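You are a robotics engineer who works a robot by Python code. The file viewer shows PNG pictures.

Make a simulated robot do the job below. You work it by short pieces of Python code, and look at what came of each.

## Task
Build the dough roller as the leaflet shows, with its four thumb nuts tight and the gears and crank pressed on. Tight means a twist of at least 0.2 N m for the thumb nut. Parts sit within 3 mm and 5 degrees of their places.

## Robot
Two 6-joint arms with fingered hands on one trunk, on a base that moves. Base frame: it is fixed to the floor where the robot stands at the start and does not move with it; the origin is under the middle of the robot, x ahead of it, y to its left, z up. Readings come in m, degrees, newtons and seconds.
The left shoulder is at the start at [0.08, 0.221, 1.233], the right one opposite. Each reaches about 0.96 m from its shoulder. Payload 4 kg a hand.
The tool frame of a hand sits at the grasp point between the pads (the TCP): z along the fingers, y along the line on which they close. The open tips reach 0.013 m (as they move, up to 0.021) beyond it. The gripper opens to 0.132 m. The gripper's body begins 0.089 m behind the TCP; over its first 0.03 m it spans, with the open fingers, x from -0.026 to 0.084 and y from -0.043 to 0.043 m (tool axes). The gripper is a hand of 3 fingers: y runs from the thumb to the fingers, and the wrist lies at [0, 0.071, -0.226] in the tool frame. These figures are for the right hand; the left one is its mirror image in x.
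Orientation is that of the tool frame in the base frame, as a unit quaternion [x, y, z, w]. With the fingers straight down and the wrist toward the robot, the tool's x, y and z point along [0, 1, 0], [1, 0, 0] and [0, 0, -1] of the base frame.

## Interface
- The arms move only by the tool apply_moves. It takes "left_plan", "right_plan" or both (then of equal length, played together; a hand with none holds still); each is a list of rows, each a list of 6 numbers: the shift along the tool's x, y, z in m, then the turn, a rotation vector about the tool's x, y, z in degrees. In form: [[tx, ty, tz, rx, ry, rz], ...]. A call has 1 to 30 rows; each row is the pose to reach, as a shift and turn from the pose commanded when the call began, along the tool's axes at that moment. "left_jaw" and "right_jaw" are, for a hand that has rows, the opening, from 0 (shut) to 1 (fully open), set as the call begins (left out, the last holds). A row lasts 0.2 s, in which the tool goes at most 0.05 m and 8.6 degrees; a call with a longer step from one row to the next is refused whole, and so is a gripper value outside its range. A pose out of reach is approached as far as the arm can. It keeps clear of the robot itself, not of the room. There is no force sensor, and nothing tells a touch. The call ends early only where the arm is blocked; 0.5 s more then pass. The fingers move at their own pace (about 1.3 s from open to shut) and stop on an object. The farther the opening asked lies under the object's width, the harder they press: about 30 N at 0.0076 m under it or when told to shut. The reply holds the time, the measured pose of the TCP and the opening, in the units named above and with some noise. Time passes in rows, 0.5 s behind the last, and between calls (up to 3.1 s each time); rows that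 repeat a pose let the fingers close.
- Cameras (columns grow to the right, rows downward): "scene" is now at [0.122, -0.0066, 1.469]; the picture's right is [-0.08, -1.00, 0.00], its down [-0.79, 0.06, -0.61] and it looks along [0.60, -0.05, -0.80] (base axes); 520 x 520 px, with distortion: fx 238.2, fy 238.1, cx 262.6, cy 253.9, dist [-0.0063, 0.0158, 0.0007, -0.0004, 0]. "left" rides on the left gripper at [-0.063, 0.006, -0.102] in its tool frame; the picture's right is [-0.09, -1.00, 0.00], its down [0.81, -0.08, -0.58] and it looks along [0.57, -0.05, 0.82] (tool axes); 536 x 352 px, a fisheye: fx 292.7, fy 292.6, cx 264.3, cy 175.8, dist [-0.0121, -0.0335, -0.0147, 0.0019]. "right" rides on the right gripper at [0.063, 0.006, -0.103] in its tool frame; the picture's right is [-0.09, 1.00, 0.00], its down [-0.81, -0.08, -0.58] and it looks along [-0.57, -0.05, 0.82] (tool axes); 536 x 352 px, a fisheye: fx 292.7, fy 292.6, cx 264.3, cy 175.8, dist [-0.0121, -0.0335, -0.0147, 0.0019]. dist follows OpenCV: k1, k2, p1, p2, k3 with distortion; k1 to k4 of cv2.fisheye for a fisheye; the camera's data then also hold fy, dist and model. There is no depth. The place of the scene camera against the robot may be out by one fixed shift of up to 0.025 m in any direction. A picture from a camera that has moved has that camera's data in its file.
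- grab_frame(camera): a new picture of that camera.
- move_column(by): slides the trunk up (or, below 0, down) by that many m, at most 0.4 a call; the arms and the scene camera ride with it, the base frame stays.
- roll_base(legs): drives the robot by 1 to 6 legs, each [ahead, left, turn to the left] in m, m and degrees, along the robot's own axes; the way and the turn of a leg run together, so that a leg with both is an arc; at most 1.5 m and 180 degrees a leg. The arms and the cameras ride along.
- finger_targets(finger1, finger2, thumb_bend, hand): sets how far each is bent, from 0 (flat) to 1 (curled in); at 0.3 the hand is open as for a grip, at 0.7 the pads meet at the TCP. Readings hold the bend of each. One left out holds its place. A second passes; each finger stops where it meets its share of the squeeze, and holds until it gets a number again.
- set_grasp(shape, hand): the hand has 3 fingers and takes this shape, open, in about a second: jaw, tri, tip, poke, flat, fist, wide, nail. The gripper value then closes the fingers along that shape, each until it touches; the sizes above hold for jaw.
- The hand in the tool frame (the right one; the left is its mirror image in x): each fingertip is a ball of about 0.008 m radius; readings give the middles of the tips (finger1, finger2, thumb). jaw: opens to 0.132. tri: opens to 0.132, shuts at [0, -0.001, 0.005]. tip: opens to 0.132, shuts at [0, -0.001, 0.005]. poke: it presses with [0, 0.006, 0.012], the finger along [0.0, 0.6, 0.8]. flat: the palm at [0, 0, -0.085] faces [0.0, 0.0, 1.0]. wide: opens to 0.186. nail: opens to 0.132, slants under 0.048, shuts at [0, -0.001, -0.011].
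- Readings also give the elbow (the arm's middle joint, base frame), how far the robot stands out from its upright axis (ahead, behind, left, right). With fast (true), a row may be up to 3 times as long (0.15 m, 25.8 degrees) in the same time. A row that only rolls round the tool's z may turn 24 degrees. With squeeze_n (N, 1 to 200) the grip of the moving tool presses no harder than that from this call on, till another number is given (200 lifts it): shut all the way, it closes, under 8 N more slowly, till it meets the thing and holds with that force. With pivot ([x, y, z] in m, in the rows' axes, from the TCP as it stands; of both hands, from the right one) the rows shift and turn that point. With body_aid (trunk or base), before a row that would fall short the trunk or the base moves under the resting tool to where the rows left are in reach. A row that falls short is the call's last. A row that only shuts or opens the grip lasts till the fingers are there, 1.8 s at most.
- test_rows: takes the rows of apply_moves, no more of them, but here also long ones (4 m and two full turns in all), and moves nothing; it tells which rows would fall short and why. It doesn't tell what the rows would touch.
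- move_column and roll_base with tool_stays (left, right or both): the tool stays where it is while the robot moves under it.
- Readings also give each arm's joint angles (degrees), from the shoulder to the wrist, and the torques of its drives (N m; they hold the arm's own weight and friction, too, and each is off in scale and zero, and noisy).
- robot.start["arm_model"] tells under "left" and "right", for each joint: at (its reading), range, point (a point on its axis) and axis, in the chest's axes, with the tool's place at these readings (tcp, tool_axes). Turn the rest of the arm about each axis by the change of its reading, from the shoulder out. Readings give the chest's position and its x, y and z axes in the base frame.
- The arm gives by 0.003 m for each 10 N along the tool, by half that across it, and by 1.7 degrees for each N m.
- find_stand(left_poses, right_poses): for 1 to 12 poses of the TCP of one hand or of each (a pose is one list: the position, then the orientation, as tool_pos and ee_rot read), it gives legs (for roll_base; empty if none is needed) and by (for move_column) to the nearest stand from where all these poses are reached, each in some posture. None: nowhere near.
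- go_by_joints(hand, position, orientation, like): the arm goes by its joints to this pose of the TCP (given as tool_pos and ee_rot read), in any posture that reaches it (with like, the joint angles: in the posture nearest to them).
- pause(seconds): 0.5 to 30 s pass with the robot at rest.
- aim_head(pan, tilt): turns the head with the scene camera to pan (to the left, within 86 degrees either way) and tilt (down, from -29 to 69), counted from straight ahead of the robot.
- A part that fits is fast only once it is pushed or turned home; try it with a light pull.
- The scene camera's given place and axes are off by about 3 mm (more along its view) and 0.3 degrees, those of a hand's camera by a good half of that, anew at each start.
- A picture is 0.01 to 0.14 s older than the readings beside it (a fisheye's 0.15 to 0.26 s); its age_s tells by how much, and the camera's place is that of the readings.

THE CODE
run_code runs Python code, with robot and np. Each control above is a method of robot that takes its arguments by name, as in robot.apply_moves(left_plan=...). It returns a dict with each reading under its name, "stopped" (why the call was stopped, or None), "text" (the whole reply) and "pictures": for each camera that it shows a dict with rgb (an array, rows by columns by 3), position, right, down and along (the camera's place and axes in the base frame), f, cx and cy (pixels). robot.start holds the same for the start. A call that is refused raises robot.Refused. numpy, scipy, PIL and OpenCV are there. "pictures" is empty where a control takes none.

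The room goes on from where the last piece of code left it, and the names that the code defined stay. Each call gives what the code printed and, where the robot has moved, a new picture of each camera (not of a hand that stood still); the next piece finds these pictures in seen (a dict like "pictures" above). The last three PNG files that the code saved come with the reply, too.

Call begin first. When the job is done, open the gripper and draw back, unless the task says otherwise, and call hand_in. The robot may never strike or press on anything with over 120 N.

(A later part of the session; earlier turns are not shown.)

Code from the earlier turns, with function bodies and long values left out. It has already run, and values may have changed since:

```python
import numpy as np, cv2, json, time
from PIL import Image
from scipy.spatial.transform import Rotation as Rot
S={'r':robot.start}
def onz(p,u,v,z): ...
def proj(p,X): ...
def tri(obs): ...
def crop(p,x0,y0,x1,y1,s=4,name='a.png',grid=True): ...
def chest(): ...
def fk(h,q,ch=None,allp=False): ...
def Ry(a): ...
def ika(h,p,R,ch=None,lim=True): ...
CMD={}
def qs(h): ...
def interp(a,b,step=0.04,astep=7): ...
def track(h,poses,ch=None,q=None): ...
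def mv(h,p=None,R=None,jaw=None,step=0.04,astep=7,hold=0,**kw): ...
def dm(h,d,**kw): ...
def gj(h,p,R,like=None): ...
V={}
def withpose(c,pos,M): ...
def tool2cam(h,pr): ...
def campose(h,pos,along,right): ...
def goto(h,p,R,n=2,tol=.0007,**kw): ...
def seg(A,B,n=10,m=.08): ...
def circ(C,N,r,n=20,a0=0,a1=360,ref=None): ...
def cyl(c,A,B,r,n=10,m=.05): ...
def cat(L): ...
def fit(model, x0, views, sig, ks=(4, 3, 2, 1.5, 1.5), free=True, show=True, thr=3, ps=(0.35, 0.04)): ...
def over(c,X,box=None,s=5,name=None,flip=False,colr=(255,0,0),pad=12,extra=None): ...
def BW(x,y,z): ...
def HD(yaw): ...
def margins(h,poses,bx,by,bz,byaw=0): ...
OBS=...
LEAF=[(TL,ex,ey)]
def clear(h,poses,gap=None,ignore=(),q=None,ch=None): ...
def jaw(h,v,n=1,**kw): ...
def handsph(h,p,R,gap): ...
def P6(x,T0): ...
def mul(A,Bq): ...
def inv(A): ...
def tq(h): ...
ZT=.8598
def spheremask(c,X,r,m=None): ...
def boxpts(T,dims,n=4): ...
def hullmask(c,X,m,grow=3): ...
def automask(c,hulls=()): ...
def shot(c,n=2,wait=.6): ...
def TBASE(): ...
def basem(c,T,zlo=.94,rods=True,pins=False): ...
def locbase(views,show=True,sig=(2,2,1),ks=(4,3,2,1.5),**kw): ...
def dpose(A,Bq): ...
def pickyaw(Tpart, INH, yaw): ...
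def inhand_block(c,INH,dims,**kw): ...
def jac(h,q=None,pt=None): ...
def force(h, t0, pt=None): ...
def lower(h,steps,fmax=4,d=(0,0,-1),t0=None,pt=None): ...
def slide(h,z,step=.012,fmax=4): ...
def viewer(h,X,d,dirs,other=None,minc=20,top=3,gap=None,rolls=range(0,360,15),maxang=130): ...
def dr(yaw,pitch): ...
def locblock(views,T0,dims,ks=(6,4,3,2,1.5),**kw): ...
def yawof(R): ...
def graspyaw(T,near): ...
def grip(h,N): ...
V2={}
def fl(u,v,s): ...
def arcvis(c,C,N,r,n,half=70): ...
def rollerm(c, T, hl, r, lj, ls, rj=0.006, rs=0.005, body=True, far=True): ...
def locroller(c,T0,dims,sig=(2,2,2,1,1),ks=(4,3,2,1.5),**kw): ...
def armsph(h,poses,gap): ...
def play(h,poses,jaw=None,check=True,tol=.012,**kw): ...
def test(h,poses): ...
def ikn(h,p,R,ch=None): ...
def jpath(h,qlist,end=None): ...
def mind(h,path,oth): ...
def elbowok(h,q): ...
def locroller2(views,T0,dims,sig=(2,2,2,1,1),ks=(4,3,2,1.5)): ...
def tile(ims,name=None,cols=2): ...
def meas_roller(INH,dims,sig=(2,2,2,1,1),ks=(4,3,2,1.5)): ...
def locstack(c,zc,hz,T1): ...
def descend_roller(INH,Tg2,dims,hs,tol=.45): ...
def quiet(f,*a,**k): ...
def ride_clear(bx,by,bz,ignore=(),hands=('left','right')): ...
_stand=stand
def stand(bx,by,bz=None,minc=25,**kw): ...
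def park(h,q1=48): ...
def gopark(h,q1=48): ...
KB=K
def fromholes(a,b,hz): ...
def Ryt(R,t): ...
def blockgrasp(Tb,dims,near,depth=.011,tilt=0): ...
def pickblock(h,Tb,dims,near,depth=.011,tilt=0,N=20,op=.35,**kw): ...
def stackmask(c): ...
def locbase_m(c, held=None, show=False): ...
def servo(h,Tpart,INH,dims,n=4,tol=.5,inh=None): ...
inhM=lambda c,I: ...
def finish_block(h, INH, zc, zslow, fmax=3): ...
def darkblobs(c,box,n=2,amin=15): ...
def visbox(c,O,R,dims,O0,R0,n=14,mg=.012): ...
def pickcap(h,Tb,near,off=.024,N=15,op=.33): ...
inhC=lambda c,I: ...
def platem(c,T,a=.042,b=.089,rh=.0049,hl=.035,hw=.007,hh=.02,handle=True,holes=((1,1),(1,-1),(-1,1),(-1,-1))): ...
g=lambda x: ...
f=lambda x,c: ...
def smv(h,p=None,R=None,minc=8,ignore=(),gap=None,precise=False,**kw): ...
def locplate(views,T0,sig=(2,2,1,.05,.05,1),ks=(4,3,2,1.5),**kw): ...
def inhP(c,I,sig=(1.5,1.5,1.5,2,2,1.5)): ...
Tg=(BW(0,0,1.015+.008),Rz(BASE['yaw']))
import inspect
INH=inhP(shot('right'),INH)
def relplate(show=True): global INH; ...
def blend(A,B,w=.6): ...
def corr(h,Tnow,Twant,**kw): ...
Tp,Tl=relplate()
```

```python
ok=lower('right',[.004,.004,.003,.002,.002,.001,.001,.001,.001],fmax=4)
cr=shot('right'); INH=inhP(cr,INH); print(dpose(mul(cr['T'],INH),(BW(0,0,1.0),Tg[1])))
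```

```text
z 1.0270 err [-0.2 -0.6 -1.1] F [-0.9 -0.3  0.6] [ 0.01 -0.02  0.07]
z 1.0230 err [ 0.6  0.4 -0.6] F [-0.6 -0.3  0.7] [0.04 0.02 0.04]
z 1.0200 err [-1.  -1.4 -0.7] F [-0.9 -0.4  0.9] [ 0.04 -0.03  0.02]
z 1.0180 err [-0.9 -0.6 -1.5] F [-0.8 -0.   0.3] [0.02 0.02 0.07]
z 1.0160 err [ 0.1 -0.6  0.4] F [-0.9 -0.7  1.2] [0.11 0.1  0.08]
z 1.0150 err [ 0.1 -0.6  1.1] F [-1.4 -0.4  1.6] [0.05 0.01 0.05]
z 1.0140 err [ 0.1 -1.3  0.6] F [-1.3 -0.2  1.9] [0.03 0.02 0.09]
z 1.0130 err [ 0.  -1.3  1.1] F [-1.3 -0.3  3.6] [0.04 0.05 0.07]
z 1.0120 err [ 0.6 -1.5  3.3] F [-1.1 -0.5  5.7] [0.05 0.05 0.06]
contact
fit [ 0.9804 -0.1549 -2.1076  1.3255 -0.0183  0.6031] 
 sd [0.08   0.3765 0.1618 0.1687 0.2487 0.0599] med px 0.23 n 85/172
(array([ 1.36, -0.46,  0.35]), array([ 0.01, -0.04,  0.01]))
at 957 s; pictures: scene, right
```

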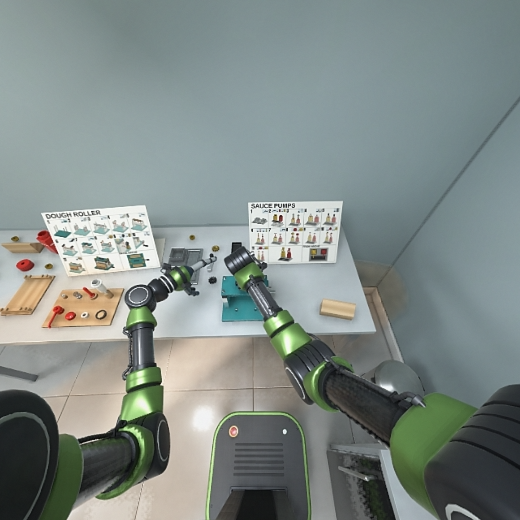

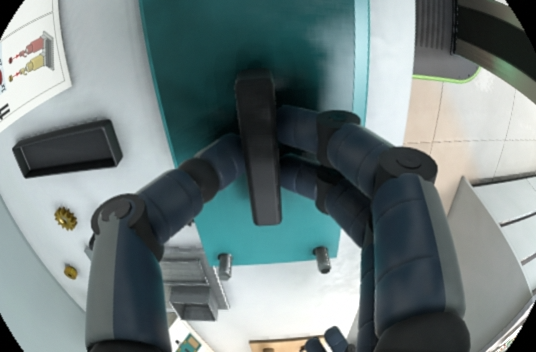

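```python
dm('right',[0,0,.002]); jaw('right',.35); dm('right',[0,0,.08],step=.02)
OBS['top']=((0.5405,-0.601),2.2,(.042,.089),1.0); OBS['handle']=((0.5405,-0.601),2.2,(.007,.035),1.02)
cl=shot('left'); cr=shot('right')
tile([Image.fromarray(cr['rgb']).resize((965,634),Image.LANCZOS),Image.fromarray(cl['rgb']).resize((965,634),Image.LANCZOS)])
print(list(V.keys()), list(V2.keys()), type(KB))
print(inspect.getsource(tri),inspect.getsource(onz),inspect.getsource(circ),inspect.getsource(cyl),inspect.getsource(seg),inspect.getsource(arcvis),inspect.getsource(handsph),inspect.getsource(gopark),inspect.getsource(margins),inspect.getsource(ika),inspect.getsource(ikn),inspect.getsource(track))
print(robot.start['arm_model']['right'])
```

```text
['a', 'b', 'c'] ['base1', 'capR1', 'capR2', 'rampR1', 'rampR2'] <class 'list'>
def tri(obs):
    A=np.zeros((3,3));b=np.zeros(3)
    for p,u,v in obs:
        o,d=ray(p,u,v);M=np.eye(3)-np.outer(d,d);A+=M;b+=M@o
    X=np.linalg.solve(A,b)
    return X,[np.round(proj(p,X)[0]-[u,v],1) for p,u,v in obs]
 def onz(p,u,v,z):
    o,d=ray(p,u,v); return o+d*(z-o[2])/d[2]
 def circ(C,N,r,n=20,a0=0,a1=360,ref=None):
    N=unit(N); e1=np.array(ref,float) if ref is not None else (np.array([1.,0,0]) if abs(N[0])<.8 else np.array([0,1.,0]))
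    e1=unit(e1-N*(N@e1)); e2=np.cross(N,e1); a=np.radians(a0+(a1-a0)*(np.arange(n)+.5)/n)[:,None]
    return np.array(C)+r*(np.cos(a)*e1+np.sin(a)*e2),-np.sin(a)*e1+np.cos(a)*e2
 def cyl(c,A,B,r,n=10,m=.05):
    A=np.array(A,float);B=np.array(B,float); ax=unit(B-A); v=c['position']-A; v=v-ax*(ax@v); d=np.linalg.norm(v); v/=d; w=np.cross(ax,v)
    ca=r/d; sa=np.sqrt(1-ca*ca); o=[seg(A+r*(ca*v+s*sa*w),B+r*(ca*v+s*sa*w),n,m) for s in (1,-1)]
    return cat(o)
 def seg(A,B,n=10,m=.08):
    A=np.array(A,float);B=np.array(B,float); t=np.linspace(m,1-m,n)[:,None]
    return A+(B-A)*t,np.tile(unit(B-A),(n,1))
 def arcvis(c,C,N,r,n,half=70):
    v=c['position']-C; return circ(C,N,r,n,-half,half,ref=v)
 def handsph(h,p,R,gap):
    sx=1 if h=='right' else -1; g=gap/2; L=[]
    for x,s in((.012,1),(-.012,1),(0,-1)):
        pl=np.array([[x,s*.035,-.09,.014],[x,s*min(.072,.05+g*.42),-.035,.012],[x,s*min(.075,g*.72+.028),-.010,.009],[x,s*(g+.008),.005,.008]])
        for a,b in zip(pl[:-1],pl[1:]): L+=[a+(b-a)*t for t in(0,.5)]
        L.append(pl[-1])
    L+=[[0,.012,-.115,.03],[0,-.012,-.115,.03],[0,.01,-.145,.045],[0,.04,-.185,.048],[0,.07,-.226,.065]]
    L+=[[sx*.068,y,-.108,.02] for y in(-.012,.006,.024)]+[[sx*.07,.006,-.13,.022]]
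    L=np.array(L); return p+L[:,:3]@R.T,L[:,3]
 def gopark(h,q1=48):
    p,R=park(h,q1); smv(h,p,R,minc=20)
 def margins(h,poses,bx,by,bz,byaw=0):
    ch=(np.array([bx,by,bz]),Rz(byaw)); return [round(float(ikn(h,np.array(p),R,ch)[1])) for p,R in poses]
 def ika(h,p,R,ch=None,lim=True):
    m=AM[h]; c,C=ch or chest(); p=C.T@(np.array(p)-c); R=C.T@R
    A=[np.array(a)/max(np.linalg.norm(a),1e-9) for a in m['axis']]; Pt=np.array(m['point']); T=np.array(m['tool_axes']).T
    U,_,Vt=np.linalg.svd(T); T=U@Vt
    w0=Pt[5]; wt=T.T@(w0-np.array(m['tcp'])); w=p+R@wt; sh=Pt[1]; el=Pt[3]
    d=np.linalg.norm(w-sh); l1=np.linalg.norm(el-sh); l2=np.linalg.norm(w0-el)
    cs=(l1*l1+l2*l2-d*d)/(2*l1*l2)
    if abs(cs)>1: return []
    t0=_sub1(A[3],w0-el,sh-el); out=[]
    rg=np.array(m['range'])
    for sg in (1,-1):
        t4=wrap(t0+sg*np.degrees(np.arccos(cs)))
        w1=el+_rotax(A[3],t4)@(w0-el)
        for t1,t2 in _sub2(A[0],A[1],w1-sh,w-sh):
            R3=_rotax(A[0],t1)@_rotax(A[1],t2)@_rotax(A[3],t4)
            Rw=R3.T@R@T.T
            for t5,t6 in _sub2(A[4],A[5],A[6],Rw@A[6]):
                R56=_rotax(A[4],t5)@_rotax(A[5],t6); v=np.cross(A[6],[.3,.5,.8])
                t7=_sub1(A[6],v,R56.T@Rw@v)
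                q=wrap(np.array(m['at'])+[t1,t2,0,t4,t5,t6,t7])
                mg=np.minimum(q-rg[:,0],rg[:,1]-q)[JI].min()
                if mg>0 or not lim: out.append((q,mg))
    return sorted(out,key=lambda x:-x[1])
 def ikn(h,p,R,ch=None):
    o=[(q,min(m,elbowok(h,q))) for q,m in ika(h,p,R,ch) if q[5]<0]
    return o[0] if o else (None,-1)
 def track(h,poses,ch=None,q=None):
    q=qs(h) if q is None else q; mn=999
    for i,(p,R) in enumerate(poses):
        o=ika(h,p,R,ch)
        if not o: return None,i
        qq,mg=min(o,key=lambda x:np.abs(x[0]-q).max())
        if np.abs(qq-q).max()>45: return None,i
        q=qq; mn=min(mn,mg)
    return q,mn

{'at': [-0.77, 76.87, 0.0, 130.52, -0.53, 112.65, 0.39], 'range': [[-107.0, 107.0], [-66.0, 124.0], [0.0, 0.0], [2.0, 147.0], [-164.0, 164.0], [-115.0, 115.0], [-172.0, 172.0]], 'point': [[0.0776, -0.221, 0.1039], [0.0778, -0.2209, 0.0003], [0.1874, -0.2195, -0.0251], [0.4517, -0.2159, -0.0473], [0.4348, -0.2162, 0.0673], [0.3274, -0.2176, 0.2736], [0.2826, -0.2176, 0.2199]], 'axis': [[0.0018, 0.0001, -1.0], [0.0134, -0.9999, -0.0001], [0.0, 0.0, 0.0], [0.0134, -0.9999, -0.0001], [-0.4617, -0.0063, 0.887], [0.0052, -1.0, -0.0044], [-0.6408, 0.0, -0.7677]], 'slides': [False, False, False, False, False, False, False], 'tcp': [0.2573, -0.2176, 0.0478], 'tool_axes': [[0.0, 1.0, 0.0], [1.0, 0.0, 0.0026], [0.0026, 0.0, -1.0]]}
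at 962 s; pictures: scene, right, v056.png
```

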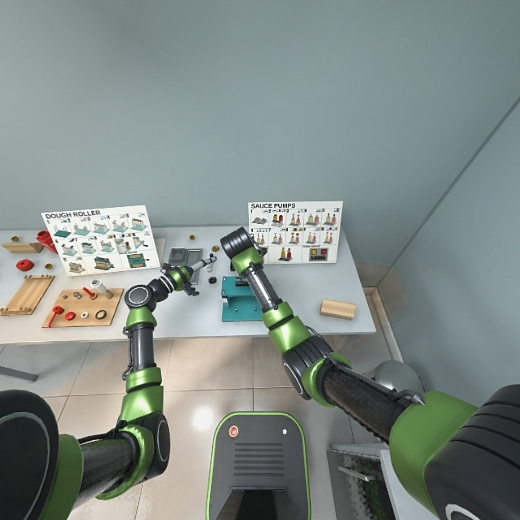

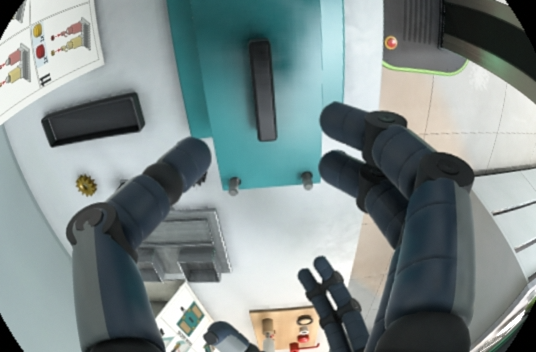

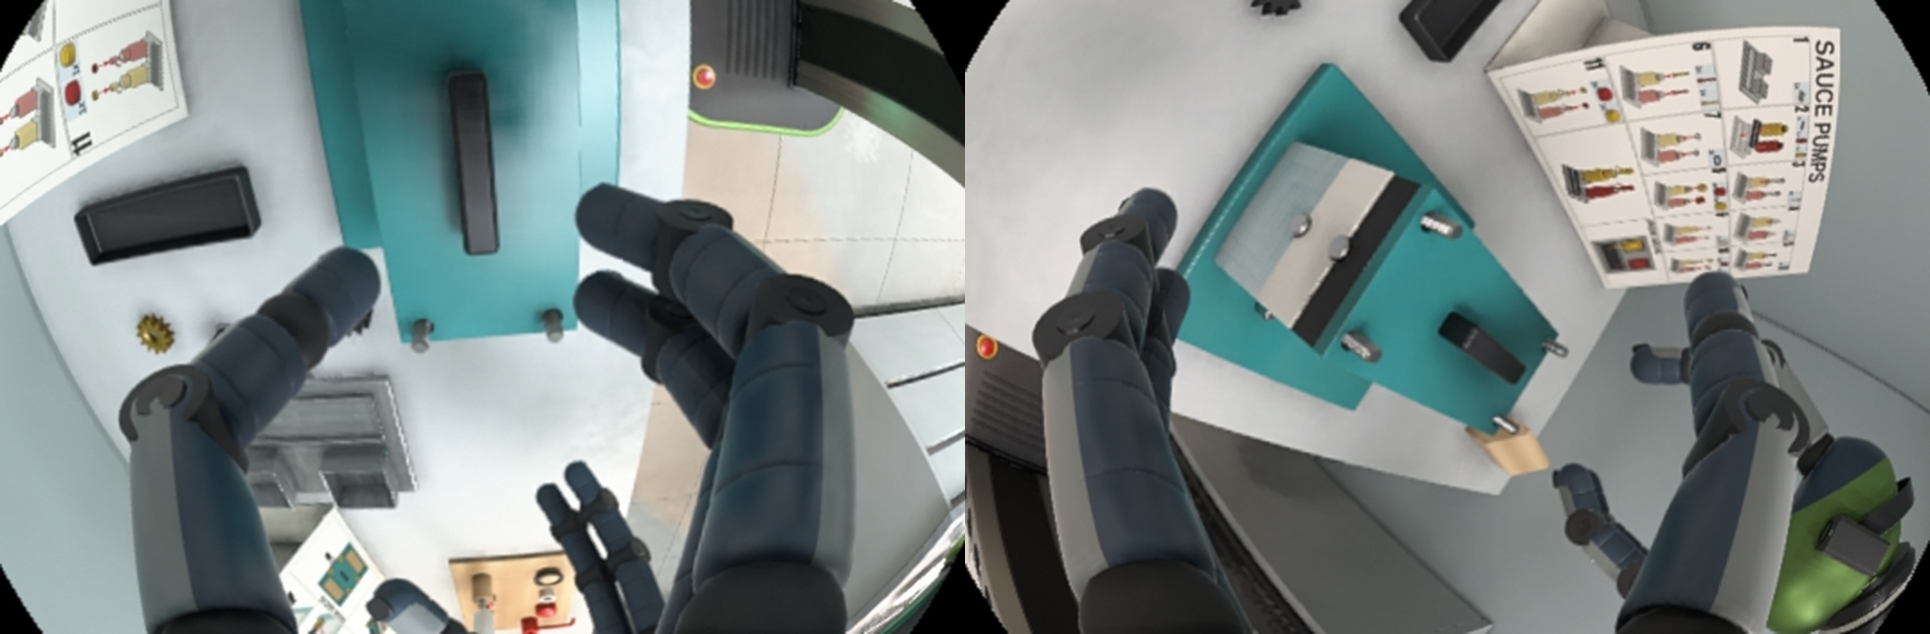

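```python
smv('left',[0.45,-0.33,1.15],Ry(-25)@HD(105),minc=15)
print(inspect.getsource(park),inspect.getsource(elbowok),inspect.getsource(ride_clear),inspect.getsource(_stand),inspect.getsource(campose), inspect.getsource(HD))
def yawrange(h,p,ch,mmin=6):
    ys=np.arange(0,360,10); ok=[]
    for y in ys:
        q,m=ikn(h,np.array(p),HD(y),ch); ok.append(m)
    return ys,np.array(ok)
for h in ('right','left'):
  for bx in (-.05,.03,.1):
    for bz in (1.53,1.58):
        by=-.6+(.221 if h=='right' else -.12)
        ys,m=yawrange(h,BW(0,0,1.02),(np.array([bx,by,bz]),np.eye(3)))
        print(h,bx,bz,' '.join('%d'%v for v in m))
print(qs('right'),qs('left'))
```

```text
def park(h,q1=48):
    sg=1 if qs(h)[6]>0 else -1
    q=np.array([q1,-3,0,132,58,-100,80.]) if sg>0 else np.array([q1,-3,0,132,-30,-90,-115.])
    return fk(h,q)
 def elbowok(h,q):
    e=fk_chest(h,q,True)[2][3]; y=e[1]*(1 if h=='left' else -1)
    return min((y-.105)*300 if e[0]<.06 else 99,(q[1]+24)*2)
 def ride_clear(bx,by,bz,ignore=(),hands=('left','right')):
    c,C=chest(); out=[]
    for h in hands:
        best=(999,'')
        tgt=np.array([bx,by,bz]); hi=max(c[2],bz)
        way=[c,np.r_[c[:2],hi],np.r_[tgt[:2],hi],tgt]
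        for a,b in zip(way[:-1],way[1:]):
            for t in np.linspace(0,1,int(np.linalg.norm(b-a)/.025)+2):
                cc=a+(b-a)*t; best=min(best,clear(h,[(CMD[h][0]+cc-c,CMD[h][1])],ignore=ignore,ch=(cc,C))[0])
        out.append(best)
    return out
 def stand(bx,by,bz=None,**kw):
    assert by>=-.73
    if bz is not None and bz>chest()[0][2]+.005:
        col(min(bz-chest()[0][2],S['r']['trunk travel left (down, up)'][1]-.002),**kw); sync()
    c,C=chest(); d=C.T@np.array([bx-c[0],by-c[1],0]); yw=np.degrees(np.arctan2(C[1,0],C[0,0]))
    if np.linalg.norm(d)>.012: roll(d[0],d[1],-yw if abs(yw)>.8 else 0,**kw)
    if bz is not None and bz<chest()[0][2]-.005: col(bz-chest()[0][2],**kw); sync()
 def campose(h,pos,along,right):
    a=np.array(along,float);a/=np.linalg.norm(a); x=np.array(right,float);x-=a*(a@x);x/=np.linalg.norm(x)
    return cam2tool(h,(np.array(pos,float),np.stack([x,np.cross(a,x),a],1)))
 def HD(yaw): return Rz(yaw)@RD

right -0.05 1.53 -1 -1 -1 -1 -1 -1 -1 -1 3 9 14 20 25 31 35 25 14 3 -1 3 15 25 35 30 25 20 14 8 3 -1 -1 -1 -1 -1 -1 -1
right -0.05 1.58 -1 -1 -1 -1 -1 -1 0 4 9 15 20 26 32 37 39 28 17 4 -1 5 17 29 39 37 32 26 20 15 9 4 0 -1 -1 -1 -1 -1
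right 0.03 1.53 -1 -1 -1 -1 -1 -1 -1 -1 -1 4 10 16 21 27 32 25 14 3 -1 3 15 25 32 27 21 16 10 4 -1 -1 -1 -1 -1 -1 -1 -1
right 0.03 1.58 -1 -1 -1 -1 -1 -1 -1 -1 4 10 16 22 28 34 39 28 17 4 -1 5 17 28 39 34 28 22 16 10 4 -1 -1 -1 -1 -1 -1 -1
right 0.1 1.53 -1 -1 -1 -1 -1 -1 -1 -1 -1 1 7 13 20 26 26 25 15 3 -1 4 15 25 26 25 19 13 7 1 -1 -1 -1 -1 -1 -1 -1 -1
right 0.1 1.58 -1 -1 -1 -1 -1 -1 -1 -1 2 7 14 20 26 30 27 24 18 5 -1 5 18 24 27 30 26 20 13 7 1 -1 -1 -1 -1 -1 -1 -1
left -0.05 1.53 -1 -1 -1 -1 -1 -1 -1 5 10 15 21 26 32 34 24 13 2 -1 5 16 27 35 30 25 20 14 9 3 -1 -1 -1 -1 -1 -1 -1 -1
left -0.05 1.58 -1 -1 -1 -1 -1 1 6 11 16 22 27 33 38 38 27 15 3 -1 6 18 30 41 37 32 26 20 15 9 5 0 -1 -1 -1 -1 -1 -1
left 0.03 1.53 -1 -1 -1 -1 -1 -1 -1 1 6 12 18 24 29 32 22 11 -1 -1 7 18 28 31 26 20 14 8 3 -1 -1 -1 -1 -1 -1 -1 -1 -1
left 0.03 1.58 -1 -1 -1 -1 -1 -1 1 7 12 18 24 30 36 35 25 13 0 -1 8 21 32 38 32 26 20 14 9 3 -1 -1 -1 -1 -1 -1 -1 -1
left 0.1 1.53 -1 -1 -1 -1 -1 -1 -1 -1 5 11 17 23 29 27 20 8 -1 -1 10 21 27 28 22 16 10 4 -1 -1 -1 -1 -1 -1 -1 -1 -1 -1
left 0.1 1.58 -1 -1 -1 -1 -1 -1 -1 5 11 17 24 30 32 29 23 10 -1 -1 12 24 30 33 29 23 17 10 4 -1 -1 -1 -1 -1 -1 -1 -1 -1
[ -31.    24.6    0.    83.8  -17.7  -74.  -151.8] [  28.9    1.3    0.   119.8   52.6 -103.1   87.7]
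at 964 s; pictures: scene, left
```

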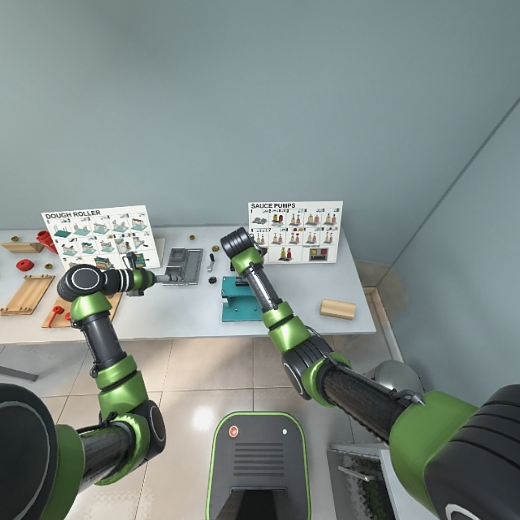

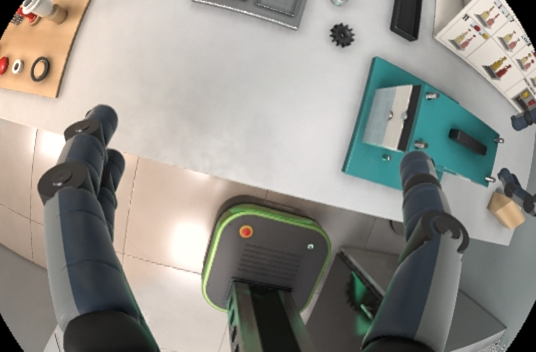

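```python
def sweeps(h,p,ch,mmin=4,R0=None):
    ys=np.arange(0,360,5); sol=[[(q,min(m,elbowok(h,q))) for q,m in ika(h,p,HD(y),ch)] for y in ys]
    sol=[[s for s in o if s[1]>=mmin] for o in sol]; res=[]
    for i,o in enumerate(sol):
        for q,m in o:
            if any(np.abs(q-s[0]).max()<25 for s in sol[i-1]): continue
            n=0; qq=q
            while n<80:
                nx=[s for s in sol[(i+n+1)%72] if np.abs(qq-s[0]).max()<25]
                if not nx: break
                qq=nx[0][0]; n+=1
            res.append((n*5,int(ys[i]),int(np.sign(q[5]))))
    return sorted(res)[::-1]
print(S['r']['trunk travel left (down, up)'],chest()[0])
for dx in (.3,.35,.4,.45,.5,.55,.6,.65,.7):
    for bz in (1.4,1.5,1.58):
        print(dx,bz,sweeps('right',np.array([dx,-.221,1.02]),(np.array([0,0,bz]),np.eye(3)))[:4])
```

```text
[-0.83, 0.01] [-0.0535 -0.6582  1.5771]
0.3 1.4 []
0.3 1.5 []
0.3 1.58 []
0.35 1.4 []
0.35 1.5 [(35, 220, 1), (35, 220, -1), (35, 105, 1), (35, 105, -1)]
0.35 1.58 [(35, 235, 1), (35, 235, -1), (35, 90, 1), (35, 90, -1)]
0.4 1.4 [(25, 205, 1), (25, 205, -1), (25, 130, 1), (25, 130, -1)]
0.4 1.5 [(60, 195, -1), (60, 105, -1), (45, 210, 1), (45, 105, 1)]
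0.4 1.58 [(80, 190, -1), (80, 90, -1), (65, 205, 1), (65, 90, 1)]
0.45 1.4 [(40, 195, -1), (40, 125, -1), (25, 210, 1), (25, 125, 1)]
0.45 1.5 [(65, 195, -1), (65, 100, -1), (50, 210, 1), (50, 100, 1)]
0.45 1.58 [(85, 190, -1), (85, 85, -1), (70, 205, 1), (70, 85, 1)]
0.5 1.4 [(45, 195, -1), (45, 120, -1), (30, 210, 1), (30, 120, 1)]
0.5 1.5 [(65, 195, -1), (65, 100, -1), (50, 210, 1), (50, 100, 1)]
0.5 1.58 [(90, 190, -1), (90, 80, -1), (75, 205, 1), (75, 80, 1)]
0.55 1.4 [(50, 195, -1), (50, 115, -1), (35, 210, 1), (35, 115, 1)]
0.55 1.5 [(70, 195, -1), (70, 95, -1), (55, 210, 1), (55, 95, 1)]
0.55 1.58 [(95, 190, -1), (95, 75, -1), (75, 210, 1), (75, 75, 1)]
0.6 1.4 [(55, 195, -1), (55, 110, -1), (40, 210, 1), (40, 110, 1)]
0.6 1.5 [(75, 195, -1), (75, 90, -1), (60, 210, 1), (60, 90, 1)]
0.6 1.58 [(100, 190, -1), (100, 70, -1), (80, 210, 1), (80, 70, 1)]
0.65 1.4 [(65, 195, -1), (65, 100, -1), (50, 210, 1), (50, 100, 1)]
0.65 1.5 [(85, 195, -1), (85, 80, -1), (70, 210, 1), (70, 80, 1)]
0.65 1.58 [(145, 190, -1), (145, 25, -1), (120, 205, 1), (120, 35, 1)]
0.7 1.4 [(75, 195, -1), (75, 90, -1), (60, 210, 1), (60, 90, 1)]
0.7 1.5 [(120, 195, -1), (120, 45, -1), (120, 45, -1), (105, 210, 1)]
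0.7 1.58 [(90, 190, -1), (90, 80, -1), (90, 80, -1), (75, 205, 1)]
at 964 s; pictures: none, as the robot has not moved
```

```python
for h in ('right','left'):
    for q1 in (10,30,48): print(h,q1,park(h,q1)[0]-chest()[0], park(h,q1)[1][:,2])
print(LEAF)
N0=np.array([.91,-.28,.875])
for bx in (.15,.2,.25):
  for bz in (1.45,1.52,1.58):
    ch=(np.array([bx,-.55,bz]),np.eye(3))
    print(bx,bz,sweeps('left',N0,ch)[:4])
for y in range(0,360,20): print(y,clear('left',[(N0,HD(y))],.05,ch=(np.array([.25,-.55,1.52]),np.eye(3))))
```

```text
right 10 [ 0.49   -0.3285 -0.3935] [ 0.4042  0.054  -0.9131]
right 30 [ 0.4284 -0.4625 -0.3933] [ 0.3986 -0.0877 -0.9129]
right 48 [ 0.3366 -0.5586 -0.3932] [ 0.3522 -0.2067 -0.9128]
left 10 [ 0.505   0.1603 -0.3537] [ 0.626  -0.2118 -0.7506]
left 30 [ 0.4999  0.3106 -0.3539] [ 0.6604  0.0151 -0.7508]
left 48 [ 0.4515  0.4372 -0.354 ] [ 0.6232  0.2185 -0.7509]
[(array([0.8226, 0.2808, 1.117 ]), array([ 0.0474, -0.4197,  0.0031]), array([-0.1561, -0.0193, -0.253 ])), (array([ 0.9061, -0.5906,  1.117 ]), array([ 0.0152, -0.426 ,  0.    ]), array([-0.1569, -0.0056, -0.255 ]))]
0.15 1.45 [(25, 195, -1), (25, 150, -1), (15, 205, 1), (15, 150, 1)]
0.15 1.52 []
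0.15 1.58 []
0.2 1.45 [(70, 195, -1), (70, 105, -1), (55, 210, 1), (55, 105, 1)]
0.2 1.52 [(35, 140, -1), (35, 140, -1), (30, 195, -1), (25, 140, 1)]
0.2 1.58 []
0.25 1.45 [(115, 195, -1), (115, 60, -1), (100, 210, 1), (100, 60, 1)]
0.25 1.52 [(75, 195, -1), (75, 100, -1), (65, 205, 1), (65, 100, 1)]
0.25 1.58 [(35, 195, -1), (35, 140, -1), (30, 200, 1), (30, 140, 1)]
0 [(-44, 'wall'), (-5, 'stand'), (2, 'table')]
20 [(-41, 'wall'), (-3, 'stand'), (2, 'table')]
40 [(-30, 'wall'), (2, 'table'), (6, 'stand')]
60 [(-12, 'wall'), (2, 'table'), (21, 'stand')]
80 [(-1, 'wall'), (2, 'table'), (21, 'leaf01')]
100 [(0, 'wall'), (2, 'table'), (11, 'leaf01')]
120 [(2, 'table'), (5, 'wall'), (14, 'stand')]
140 [(1, 'stand'), (2, 'table'), (16, 'wall')]
160 [(-5, 'stand'), (2, 'table'), (23, 'wall')]
180 [(-6, 'stand'), (2, 'table'), (18, 'wall')]
200 [(-6, 'stand'), (2, 'table'), (21, 'wall')]
220 [(-1, 'stand'), (2, 'table'), (31, 'wall')]
240 [(2, 'table'), (11, 'stand'), (46, 'wall')]
260 [(2, 'table'), (29, 'stand'), (40, 'wall')]
280 [(2, 'table'), (16, 'wall'), (45, 'stand')]
300 [(-7, 'wall'), (2, 'table'), (25, 'stand')]
320 [(-26, 'wall'), (2, 'table'), (9, 'stand')]
340 [(-39, 'wall'), (-2, 'stand'), (2, 'table')]
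at 964 s; pictures: none, as the robot has not moved
```

```python
dm('right',[0,0,.05]); jaw('right',.6)
p,R=park('right',48); print(p,clear('right',interp(CMD['right'],(p,R),.02,5)),track('right',interp(CMD['right'],(p,R),.02,5)))
gopark('right',48)
smv('left',[0.40,-0.42,1.25],Ry(-20)@HD(115),minc=15)
stand(.24,-.55,1.47)
print(chest(),CMD['left'][0],CMD['right'][0])
```

```text
[ 0.2831 -1.2168  1.1839] [(116, 'handle'), (121, 'rod1'), (126, 'rod3')] (array([  47.9999,   -2.9799,    0.    ,  131.9796,  -30.0006,  -89.9992, -114.9998]), np.float64(8.940365147669809))
ride [(167, 'table'), (145, 'top')]
base [0.231, -0.5505, 0.9] [0.2356, -0.5506, 1.5774] [0.9999, 0.013, -0.0006] [0.505, 0.29, 0.36, 0.624]
(array([ 0.2357, -0.5487,  1.4703]), array([[ 0.9999, -0.013 ,  0.0012],
       [ 0.013 ,  0.9999, -0.0003],
       [-0.0012,  0.0003,  1.    ]])) [ 0.6912 -0.3042  1.1439] [ 0.5754 -1.1053  1.0705]
at 977 s; pictures: scene, right, left
```

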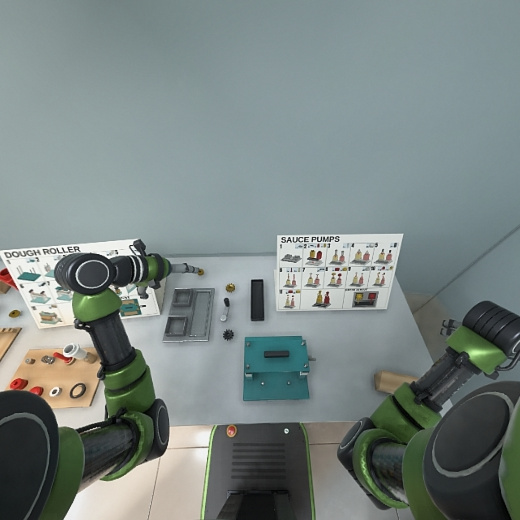

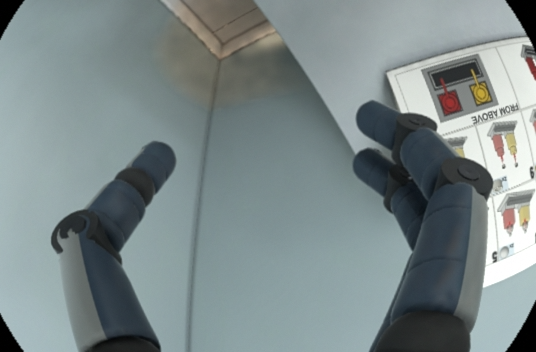

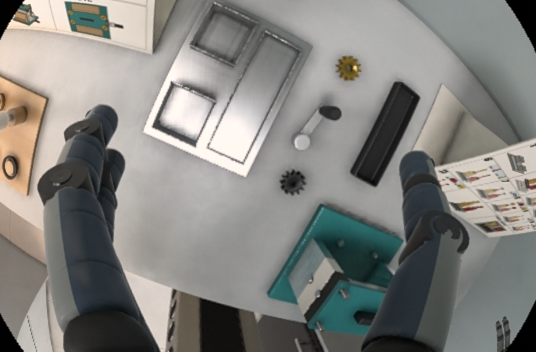

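```python
pt,Rt=np.array([.66,-.36,1.08]),HD(235)
def gjcheck(h,p,R):
    q,m=ikn(h,np.array(p),R); q0=qs(h); P=[fk(h,q0+(q-q0)*t) for t in np.linspace(0,1,25)]
    print(q,m,'clear',clear(h,P), 'box',np.array([x[0] for x in P]).min(0),np.array([x[0] for x in P]).max(0)); return q
q=gjcheck('left',pt,Rt)
for yw in (160,170): print(ikn('left',pt,HD(yw)))
```

```text
[ -17.1614    1.5863    0.      132.0971  -41.1935 -112.4188 -132.1514] 2.5812453329099867 clear [(112, 'rod0'), (114, 'top'), (119, 'stackL')] box [ 0.66   -0.3991  1.08  ] [ 0.7983 -0.2776  1.1832]
(array([ -2.5458,  -4.0004,   0.    , 138.297 ,  11.6599, -95.6415, 167.0392]), np.float64(4.9607523790886034))
(None, -1)
at 977 s; pictures: none, as the robot has not moved
```

```python
pt,Rt=np.array([.72,-.35,1.04]),Ry(-15)@HD(235)
q=gjcheck('left',pt,Rt); gj('left',pt,Rt,like=q); print(qs('left'))
jaw('left',.6)
smv('left',[.87,-.28,.97],Ry(-12)@HD(245),minc=20)
n1=shot('left'); tile([Image.fromarray(n1['rgb']).resize((1608,1056),Image.LANCZOS)],cols=1)
```

```text
[ -15.3108   -3.6474    0.      126.4583  -40.4432  -90.5714 -118.3876] 20.54167306420345 clear [(96, 'crank'), (117, 'stand'), (125, 'leaf00')] box [ 0.6895 -0.3876  1.04  ] [ 0.8162 -0.2738  1.1733]
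[ -15.3   -3.7    0.   126.8  -40.4  -90.9 -118.6]
at 987 s; pictures: scene, left, v057.png
```

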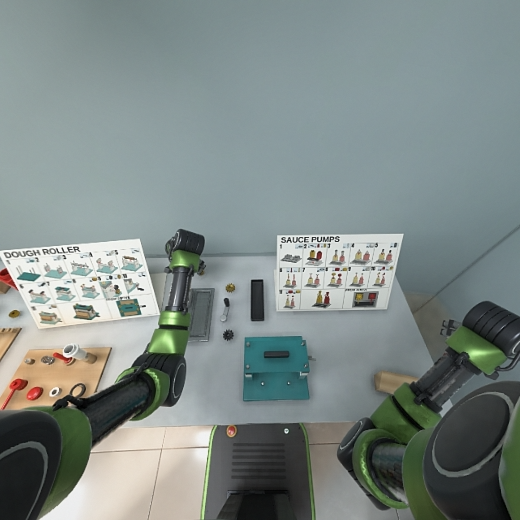

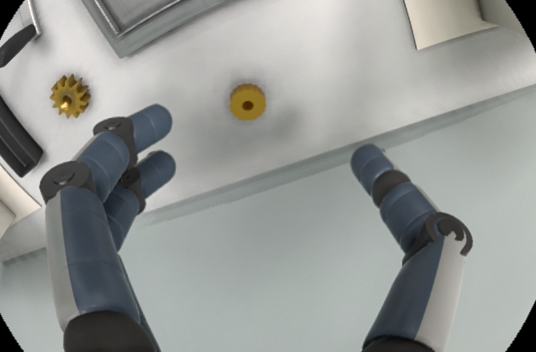

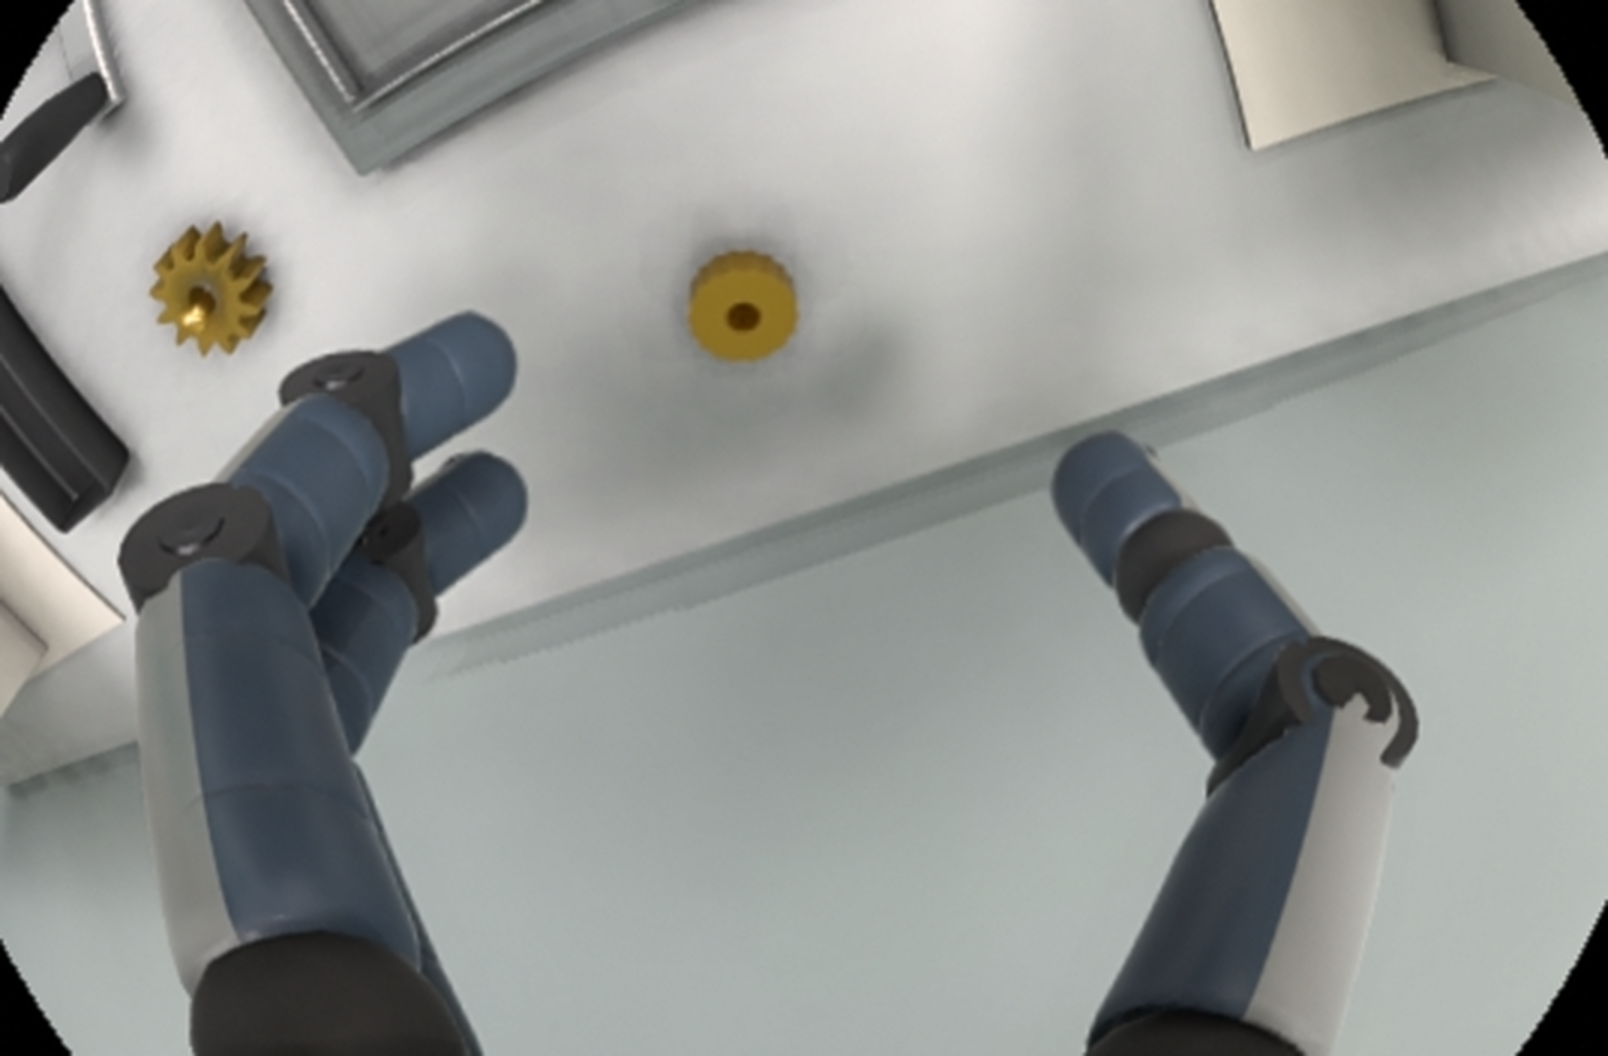

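```python
smv('left',[.86,-.285,.945],Ry(-35)@HD(262),minc=12); n2=shot('left')
smv('left',[.905,-.28,.93],HD(243),minc=12); n3=shot('left')
ims=[]
for c in (n1,n2,n3):
    u,v=proj(c,np.array([[.915,-.28,.87]]))[0]; u=int(u);v=int(v); ims.append(crop(c,u-45,v-45,u+45,v+45,7,None))
tile(ims,cols=3)
```

```text
at 991 s; pictures: scene, left, v058.png
```

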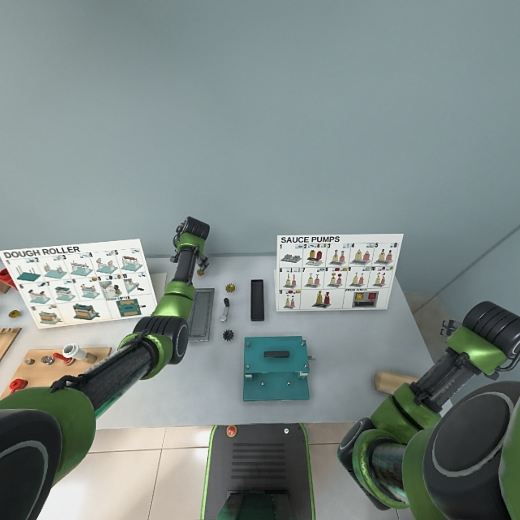

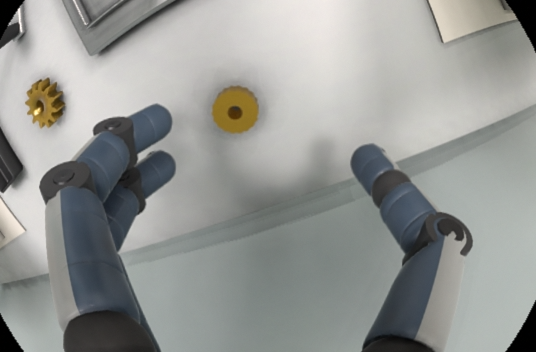

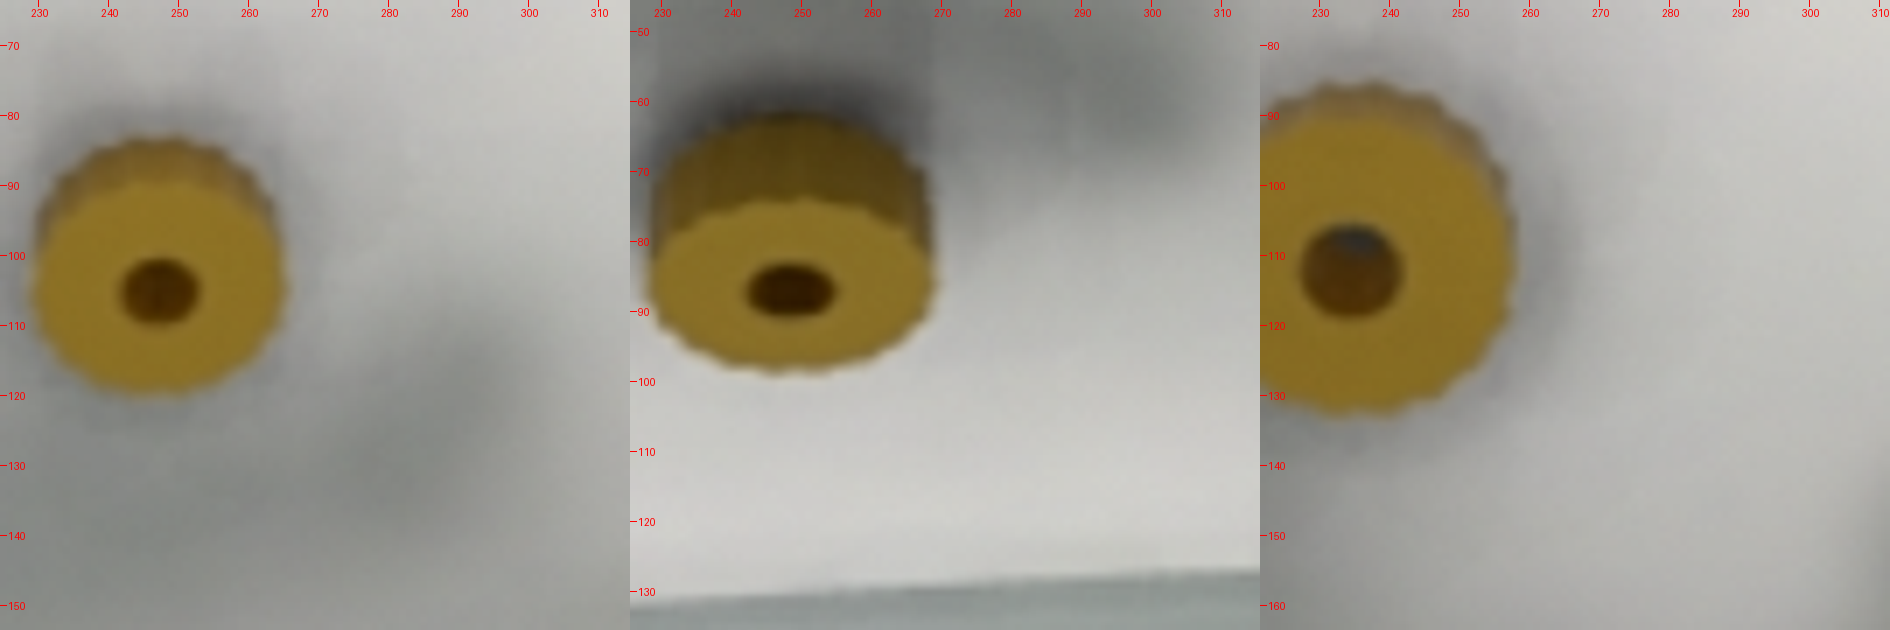

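```python
X,e=tri([(n1,247.2,105.2),(n2,248.4,87),(n3,234.5,112.3)]); print(X,e)
def nutm(c,T,r=.013,hk=.010,rb=.004,side=True):
    O,R=T; z=R[:,2]; L=[circ(O,z,r,40),circ(O,z,rb,20)]
    if side:
        v=c['position']-O; L+=[arcvis(c,O-z*hk,z,r,20,60)]
    return cat(L)
for c in (n1,n2,n3): automask(c)
f=lambda x,c: nutm(c,(X+np.array(x[:3])*1e-3,np.eye(3)),x[3]*1e-3,x[4]*1e-3,x[5]*1e-3)
x=fit(f,[0,0,0,12.5,9,4],[n1,n2,n3],(2,2,2,1,2,1),ks=(5,4,3,2,1.5))
NUT=X+x[:3]*1e-3; print(NUT,NUT[2]-ZT)
tile([over(v,f(x,v)[0],None,8) for v in fit.views],cols=3)
```

```text
[ 0.9011 -0.2949  0.8758] [array([-0.6,  0.5]), array([ 0.4, -0.2]), array([ 0.3, -0.3])]
fit [-0.1146  0.0792  0.2124 13.4245  9.8028  4.1334] 
 sd [0.4932 0.2558 0.6769 0.0762 0.2154 0.0649] med px 0.15 n 236/240
[ 0.9009 -0.2948  0.8761] 0.01625393000581843
at 991 s; pictures: v059.png
```

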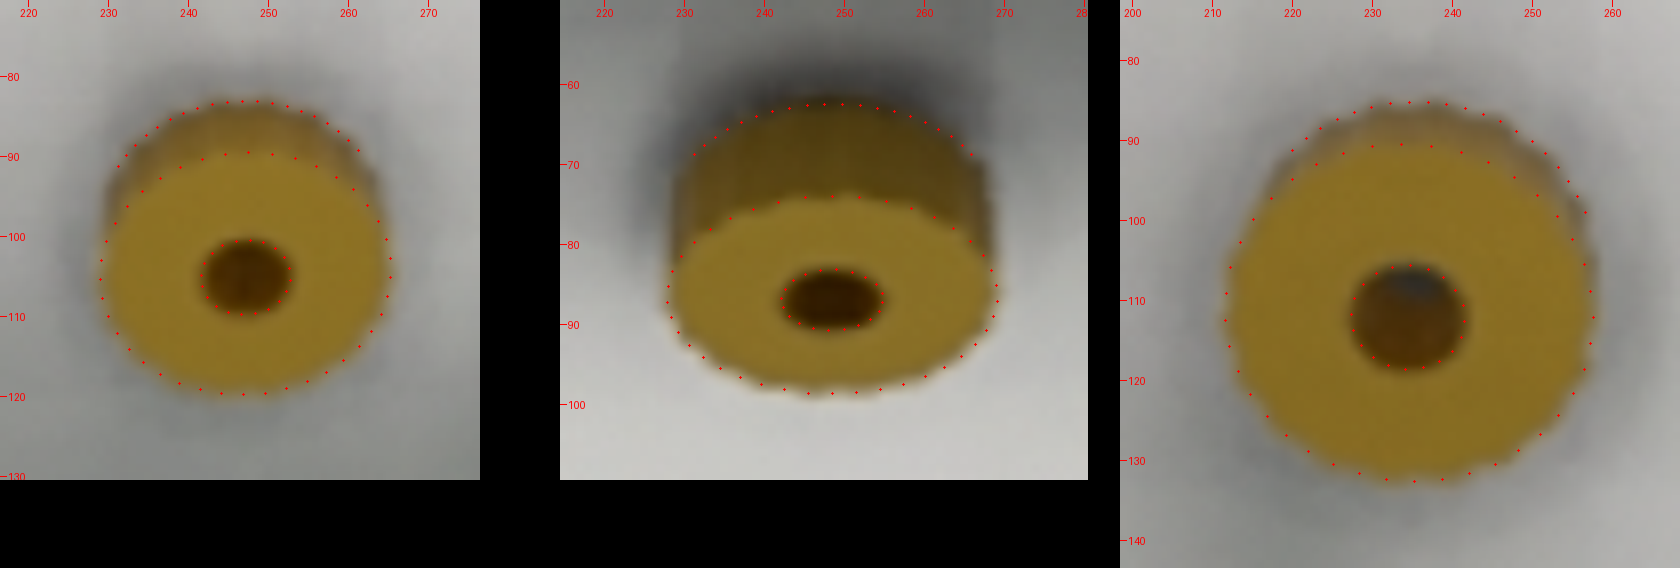

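```python
NR,NH,NB=.0134,.0098,.00413
NIN=np.array([0,.00135,0.0])   # nut top centre in tool frame
jaw('left',.34)
R=HD(243); p=NUT-R@NIN; p[2]=ZT+.016
print(clear('left',[(p,R)]),ikn('left',p,R))
goto('left',p+[0,0,.02],R,step=.015)
def locnut(c,X0,sig=(3,3,.3),R=np.eye(3),ks=(6,4,3,2,1.5),show=True):
    automask(c); f=lambda x,c: nutm(c,(X0+np.array(x)*1e-3,R),NR,NH,NB)
    x=fit(f,[0,0,0],[c],sig,ks=ks,free=False,show=show); locnut.im=over(c,f(x,c)[0],None,6); return X0+x*1e-3
c=shot('left'); Xn=locnut(c,NUT); print(Xn, c['T'][1].T@(Xn-c['T'][0]))
CMD['left']=c['T']; p=Xn-R@NIN; p[2]=ZT+.016
mv('left',p+[0,0,.004],R,step=.008); lower('left',[.002,.002],fmax=3)
c=shot('left'); Xn=locnut(c,Xn); print(Xn, c['T'][1].T@(Xn-c['T'][0]), S['r']['left_fingertips'])
tile([locnut.im])
```

```text
[(3, 'table'), (6, 'stand'), (59, 'wall')] (array([  -3.8098,   29.8173,    0.    ,   56.0754,  -38.2174,  -71.6096, -106.1344]), np.float64(43.39037492991923))
fit [-0.2913  0.6154  0.1326] 
 sd [0.1288 0.0815 0.2524] med px 0.26 n 79/80
[ 0.9006 -0.2942  0.8762] [0.0008 0.0008 0.02  ]
z 0.8778 err [ 1.8 -1.7 -0.5] F [ 0.2  0.6 -0.3] [-0.09  0.02  0.  ]
z 0.8758 err [ 0.6  0.3 -0.1] F [ 0.1  0.1 -0.1] [ 0.01 -0.    0.01]
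fit [0.7779 0.0574 0.1631] 
 sd [0.1333 0.082  0.2309] med px 0.29 n 80/80
[ 0.9014 -0.2941  0.8763] [-0.0004  0.0019 -0.0001] [[-0.0121, 0.0302, 0.0065], [0.0117, 0.031, 0.006], [0.0001, -0.0308, 0.0057]]
at 999 s; pictures: scene, left, v060.png
```

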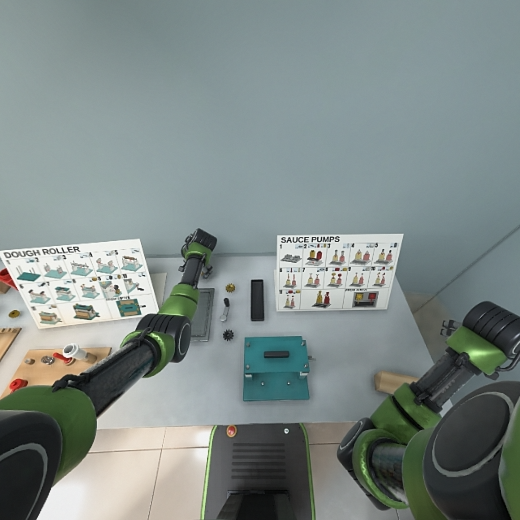

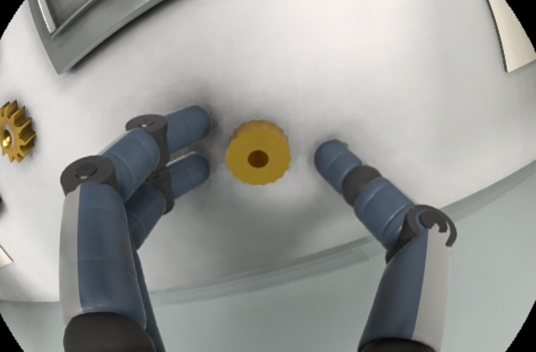

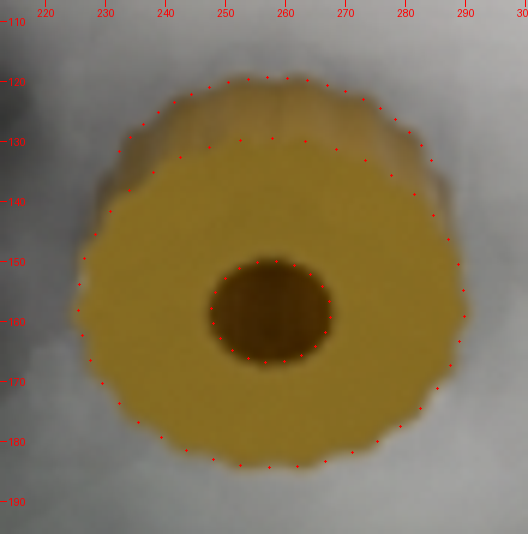

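```python
def inhN(c,I=None,sig=(1.5,1.5,1,3,3,.001)):
    # nut pose (top centre, z up) in the tool frame
    I=(NIN,np.diag([1.,-1,-1])) if I is None else I
    tips=np.array(S['r'][c['cam']+'_fingertips']); automask(c); 
    m=np.ones((352,536),np.uint8); c['mask']=spheremask(c,c['T'][0]+tips@c['T'][1].T,[.0085]*3,m)
    T0=mul(c['T'],I); f=lambda x,c: nutm(c,P6(x,T0),NR,NH,NB)
    x=fit(f,[0]*6,[c],sig,ks=(6,4,3,2,1.5),free=False); inhN.im=over(c,f(x,c)[0],None,6,pad=25)
    I=mul(inv(c['T']),P6(x,T0)); print('nut in hand',np.round(I[0]*1000,2),'axis deg',np.round(np.degrees(I[1][:2,2]),1)); return I
grip('left',12)
c=shot('left'); I0=inhN(c); im0=inhN.im
dm('left',[0,0,.03],step=.008)
c=shot('left'); INH=inhN(c,I0); print(S['r']['left_fingertips'])
tile([im0,inhN.im])
```

```text
gap 0.0184 [[-0.012, 0.0177, 0.0049], [0.0112, 0.0178, 0.0051], [0.0001, -0.0172, 0.0038]]
fit [-1.2602 -0.5742  0.7466  0.5099 -0.888  -0.    ] 
 sd [0.2647 0.1274 0.4972 1.1798 0.9787 0.001 ] med px 0.24 n 57/80
nut in hand [-0.87  2.43 -0.75] axis deg [-0.6  0.9]
fit [-0.1756  0.0283  0.3066 -0.3916  0.3943 -0.    ] 
 sd [0.2605 0.1262 0.4887 1.1456 0.9458 0.001 ] med px 0.29 n 57/80
nut in hand [-1.04  2.48 -1.06] axis deg [-0.4  0.3]
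[[-0.012, 0.0177, 0.0049], [0.0112, 0.0178, 0.0051], [0.0001, -0.0172, 0.0038]]
at 1004 s; pictures: scene, left, v061.png
```

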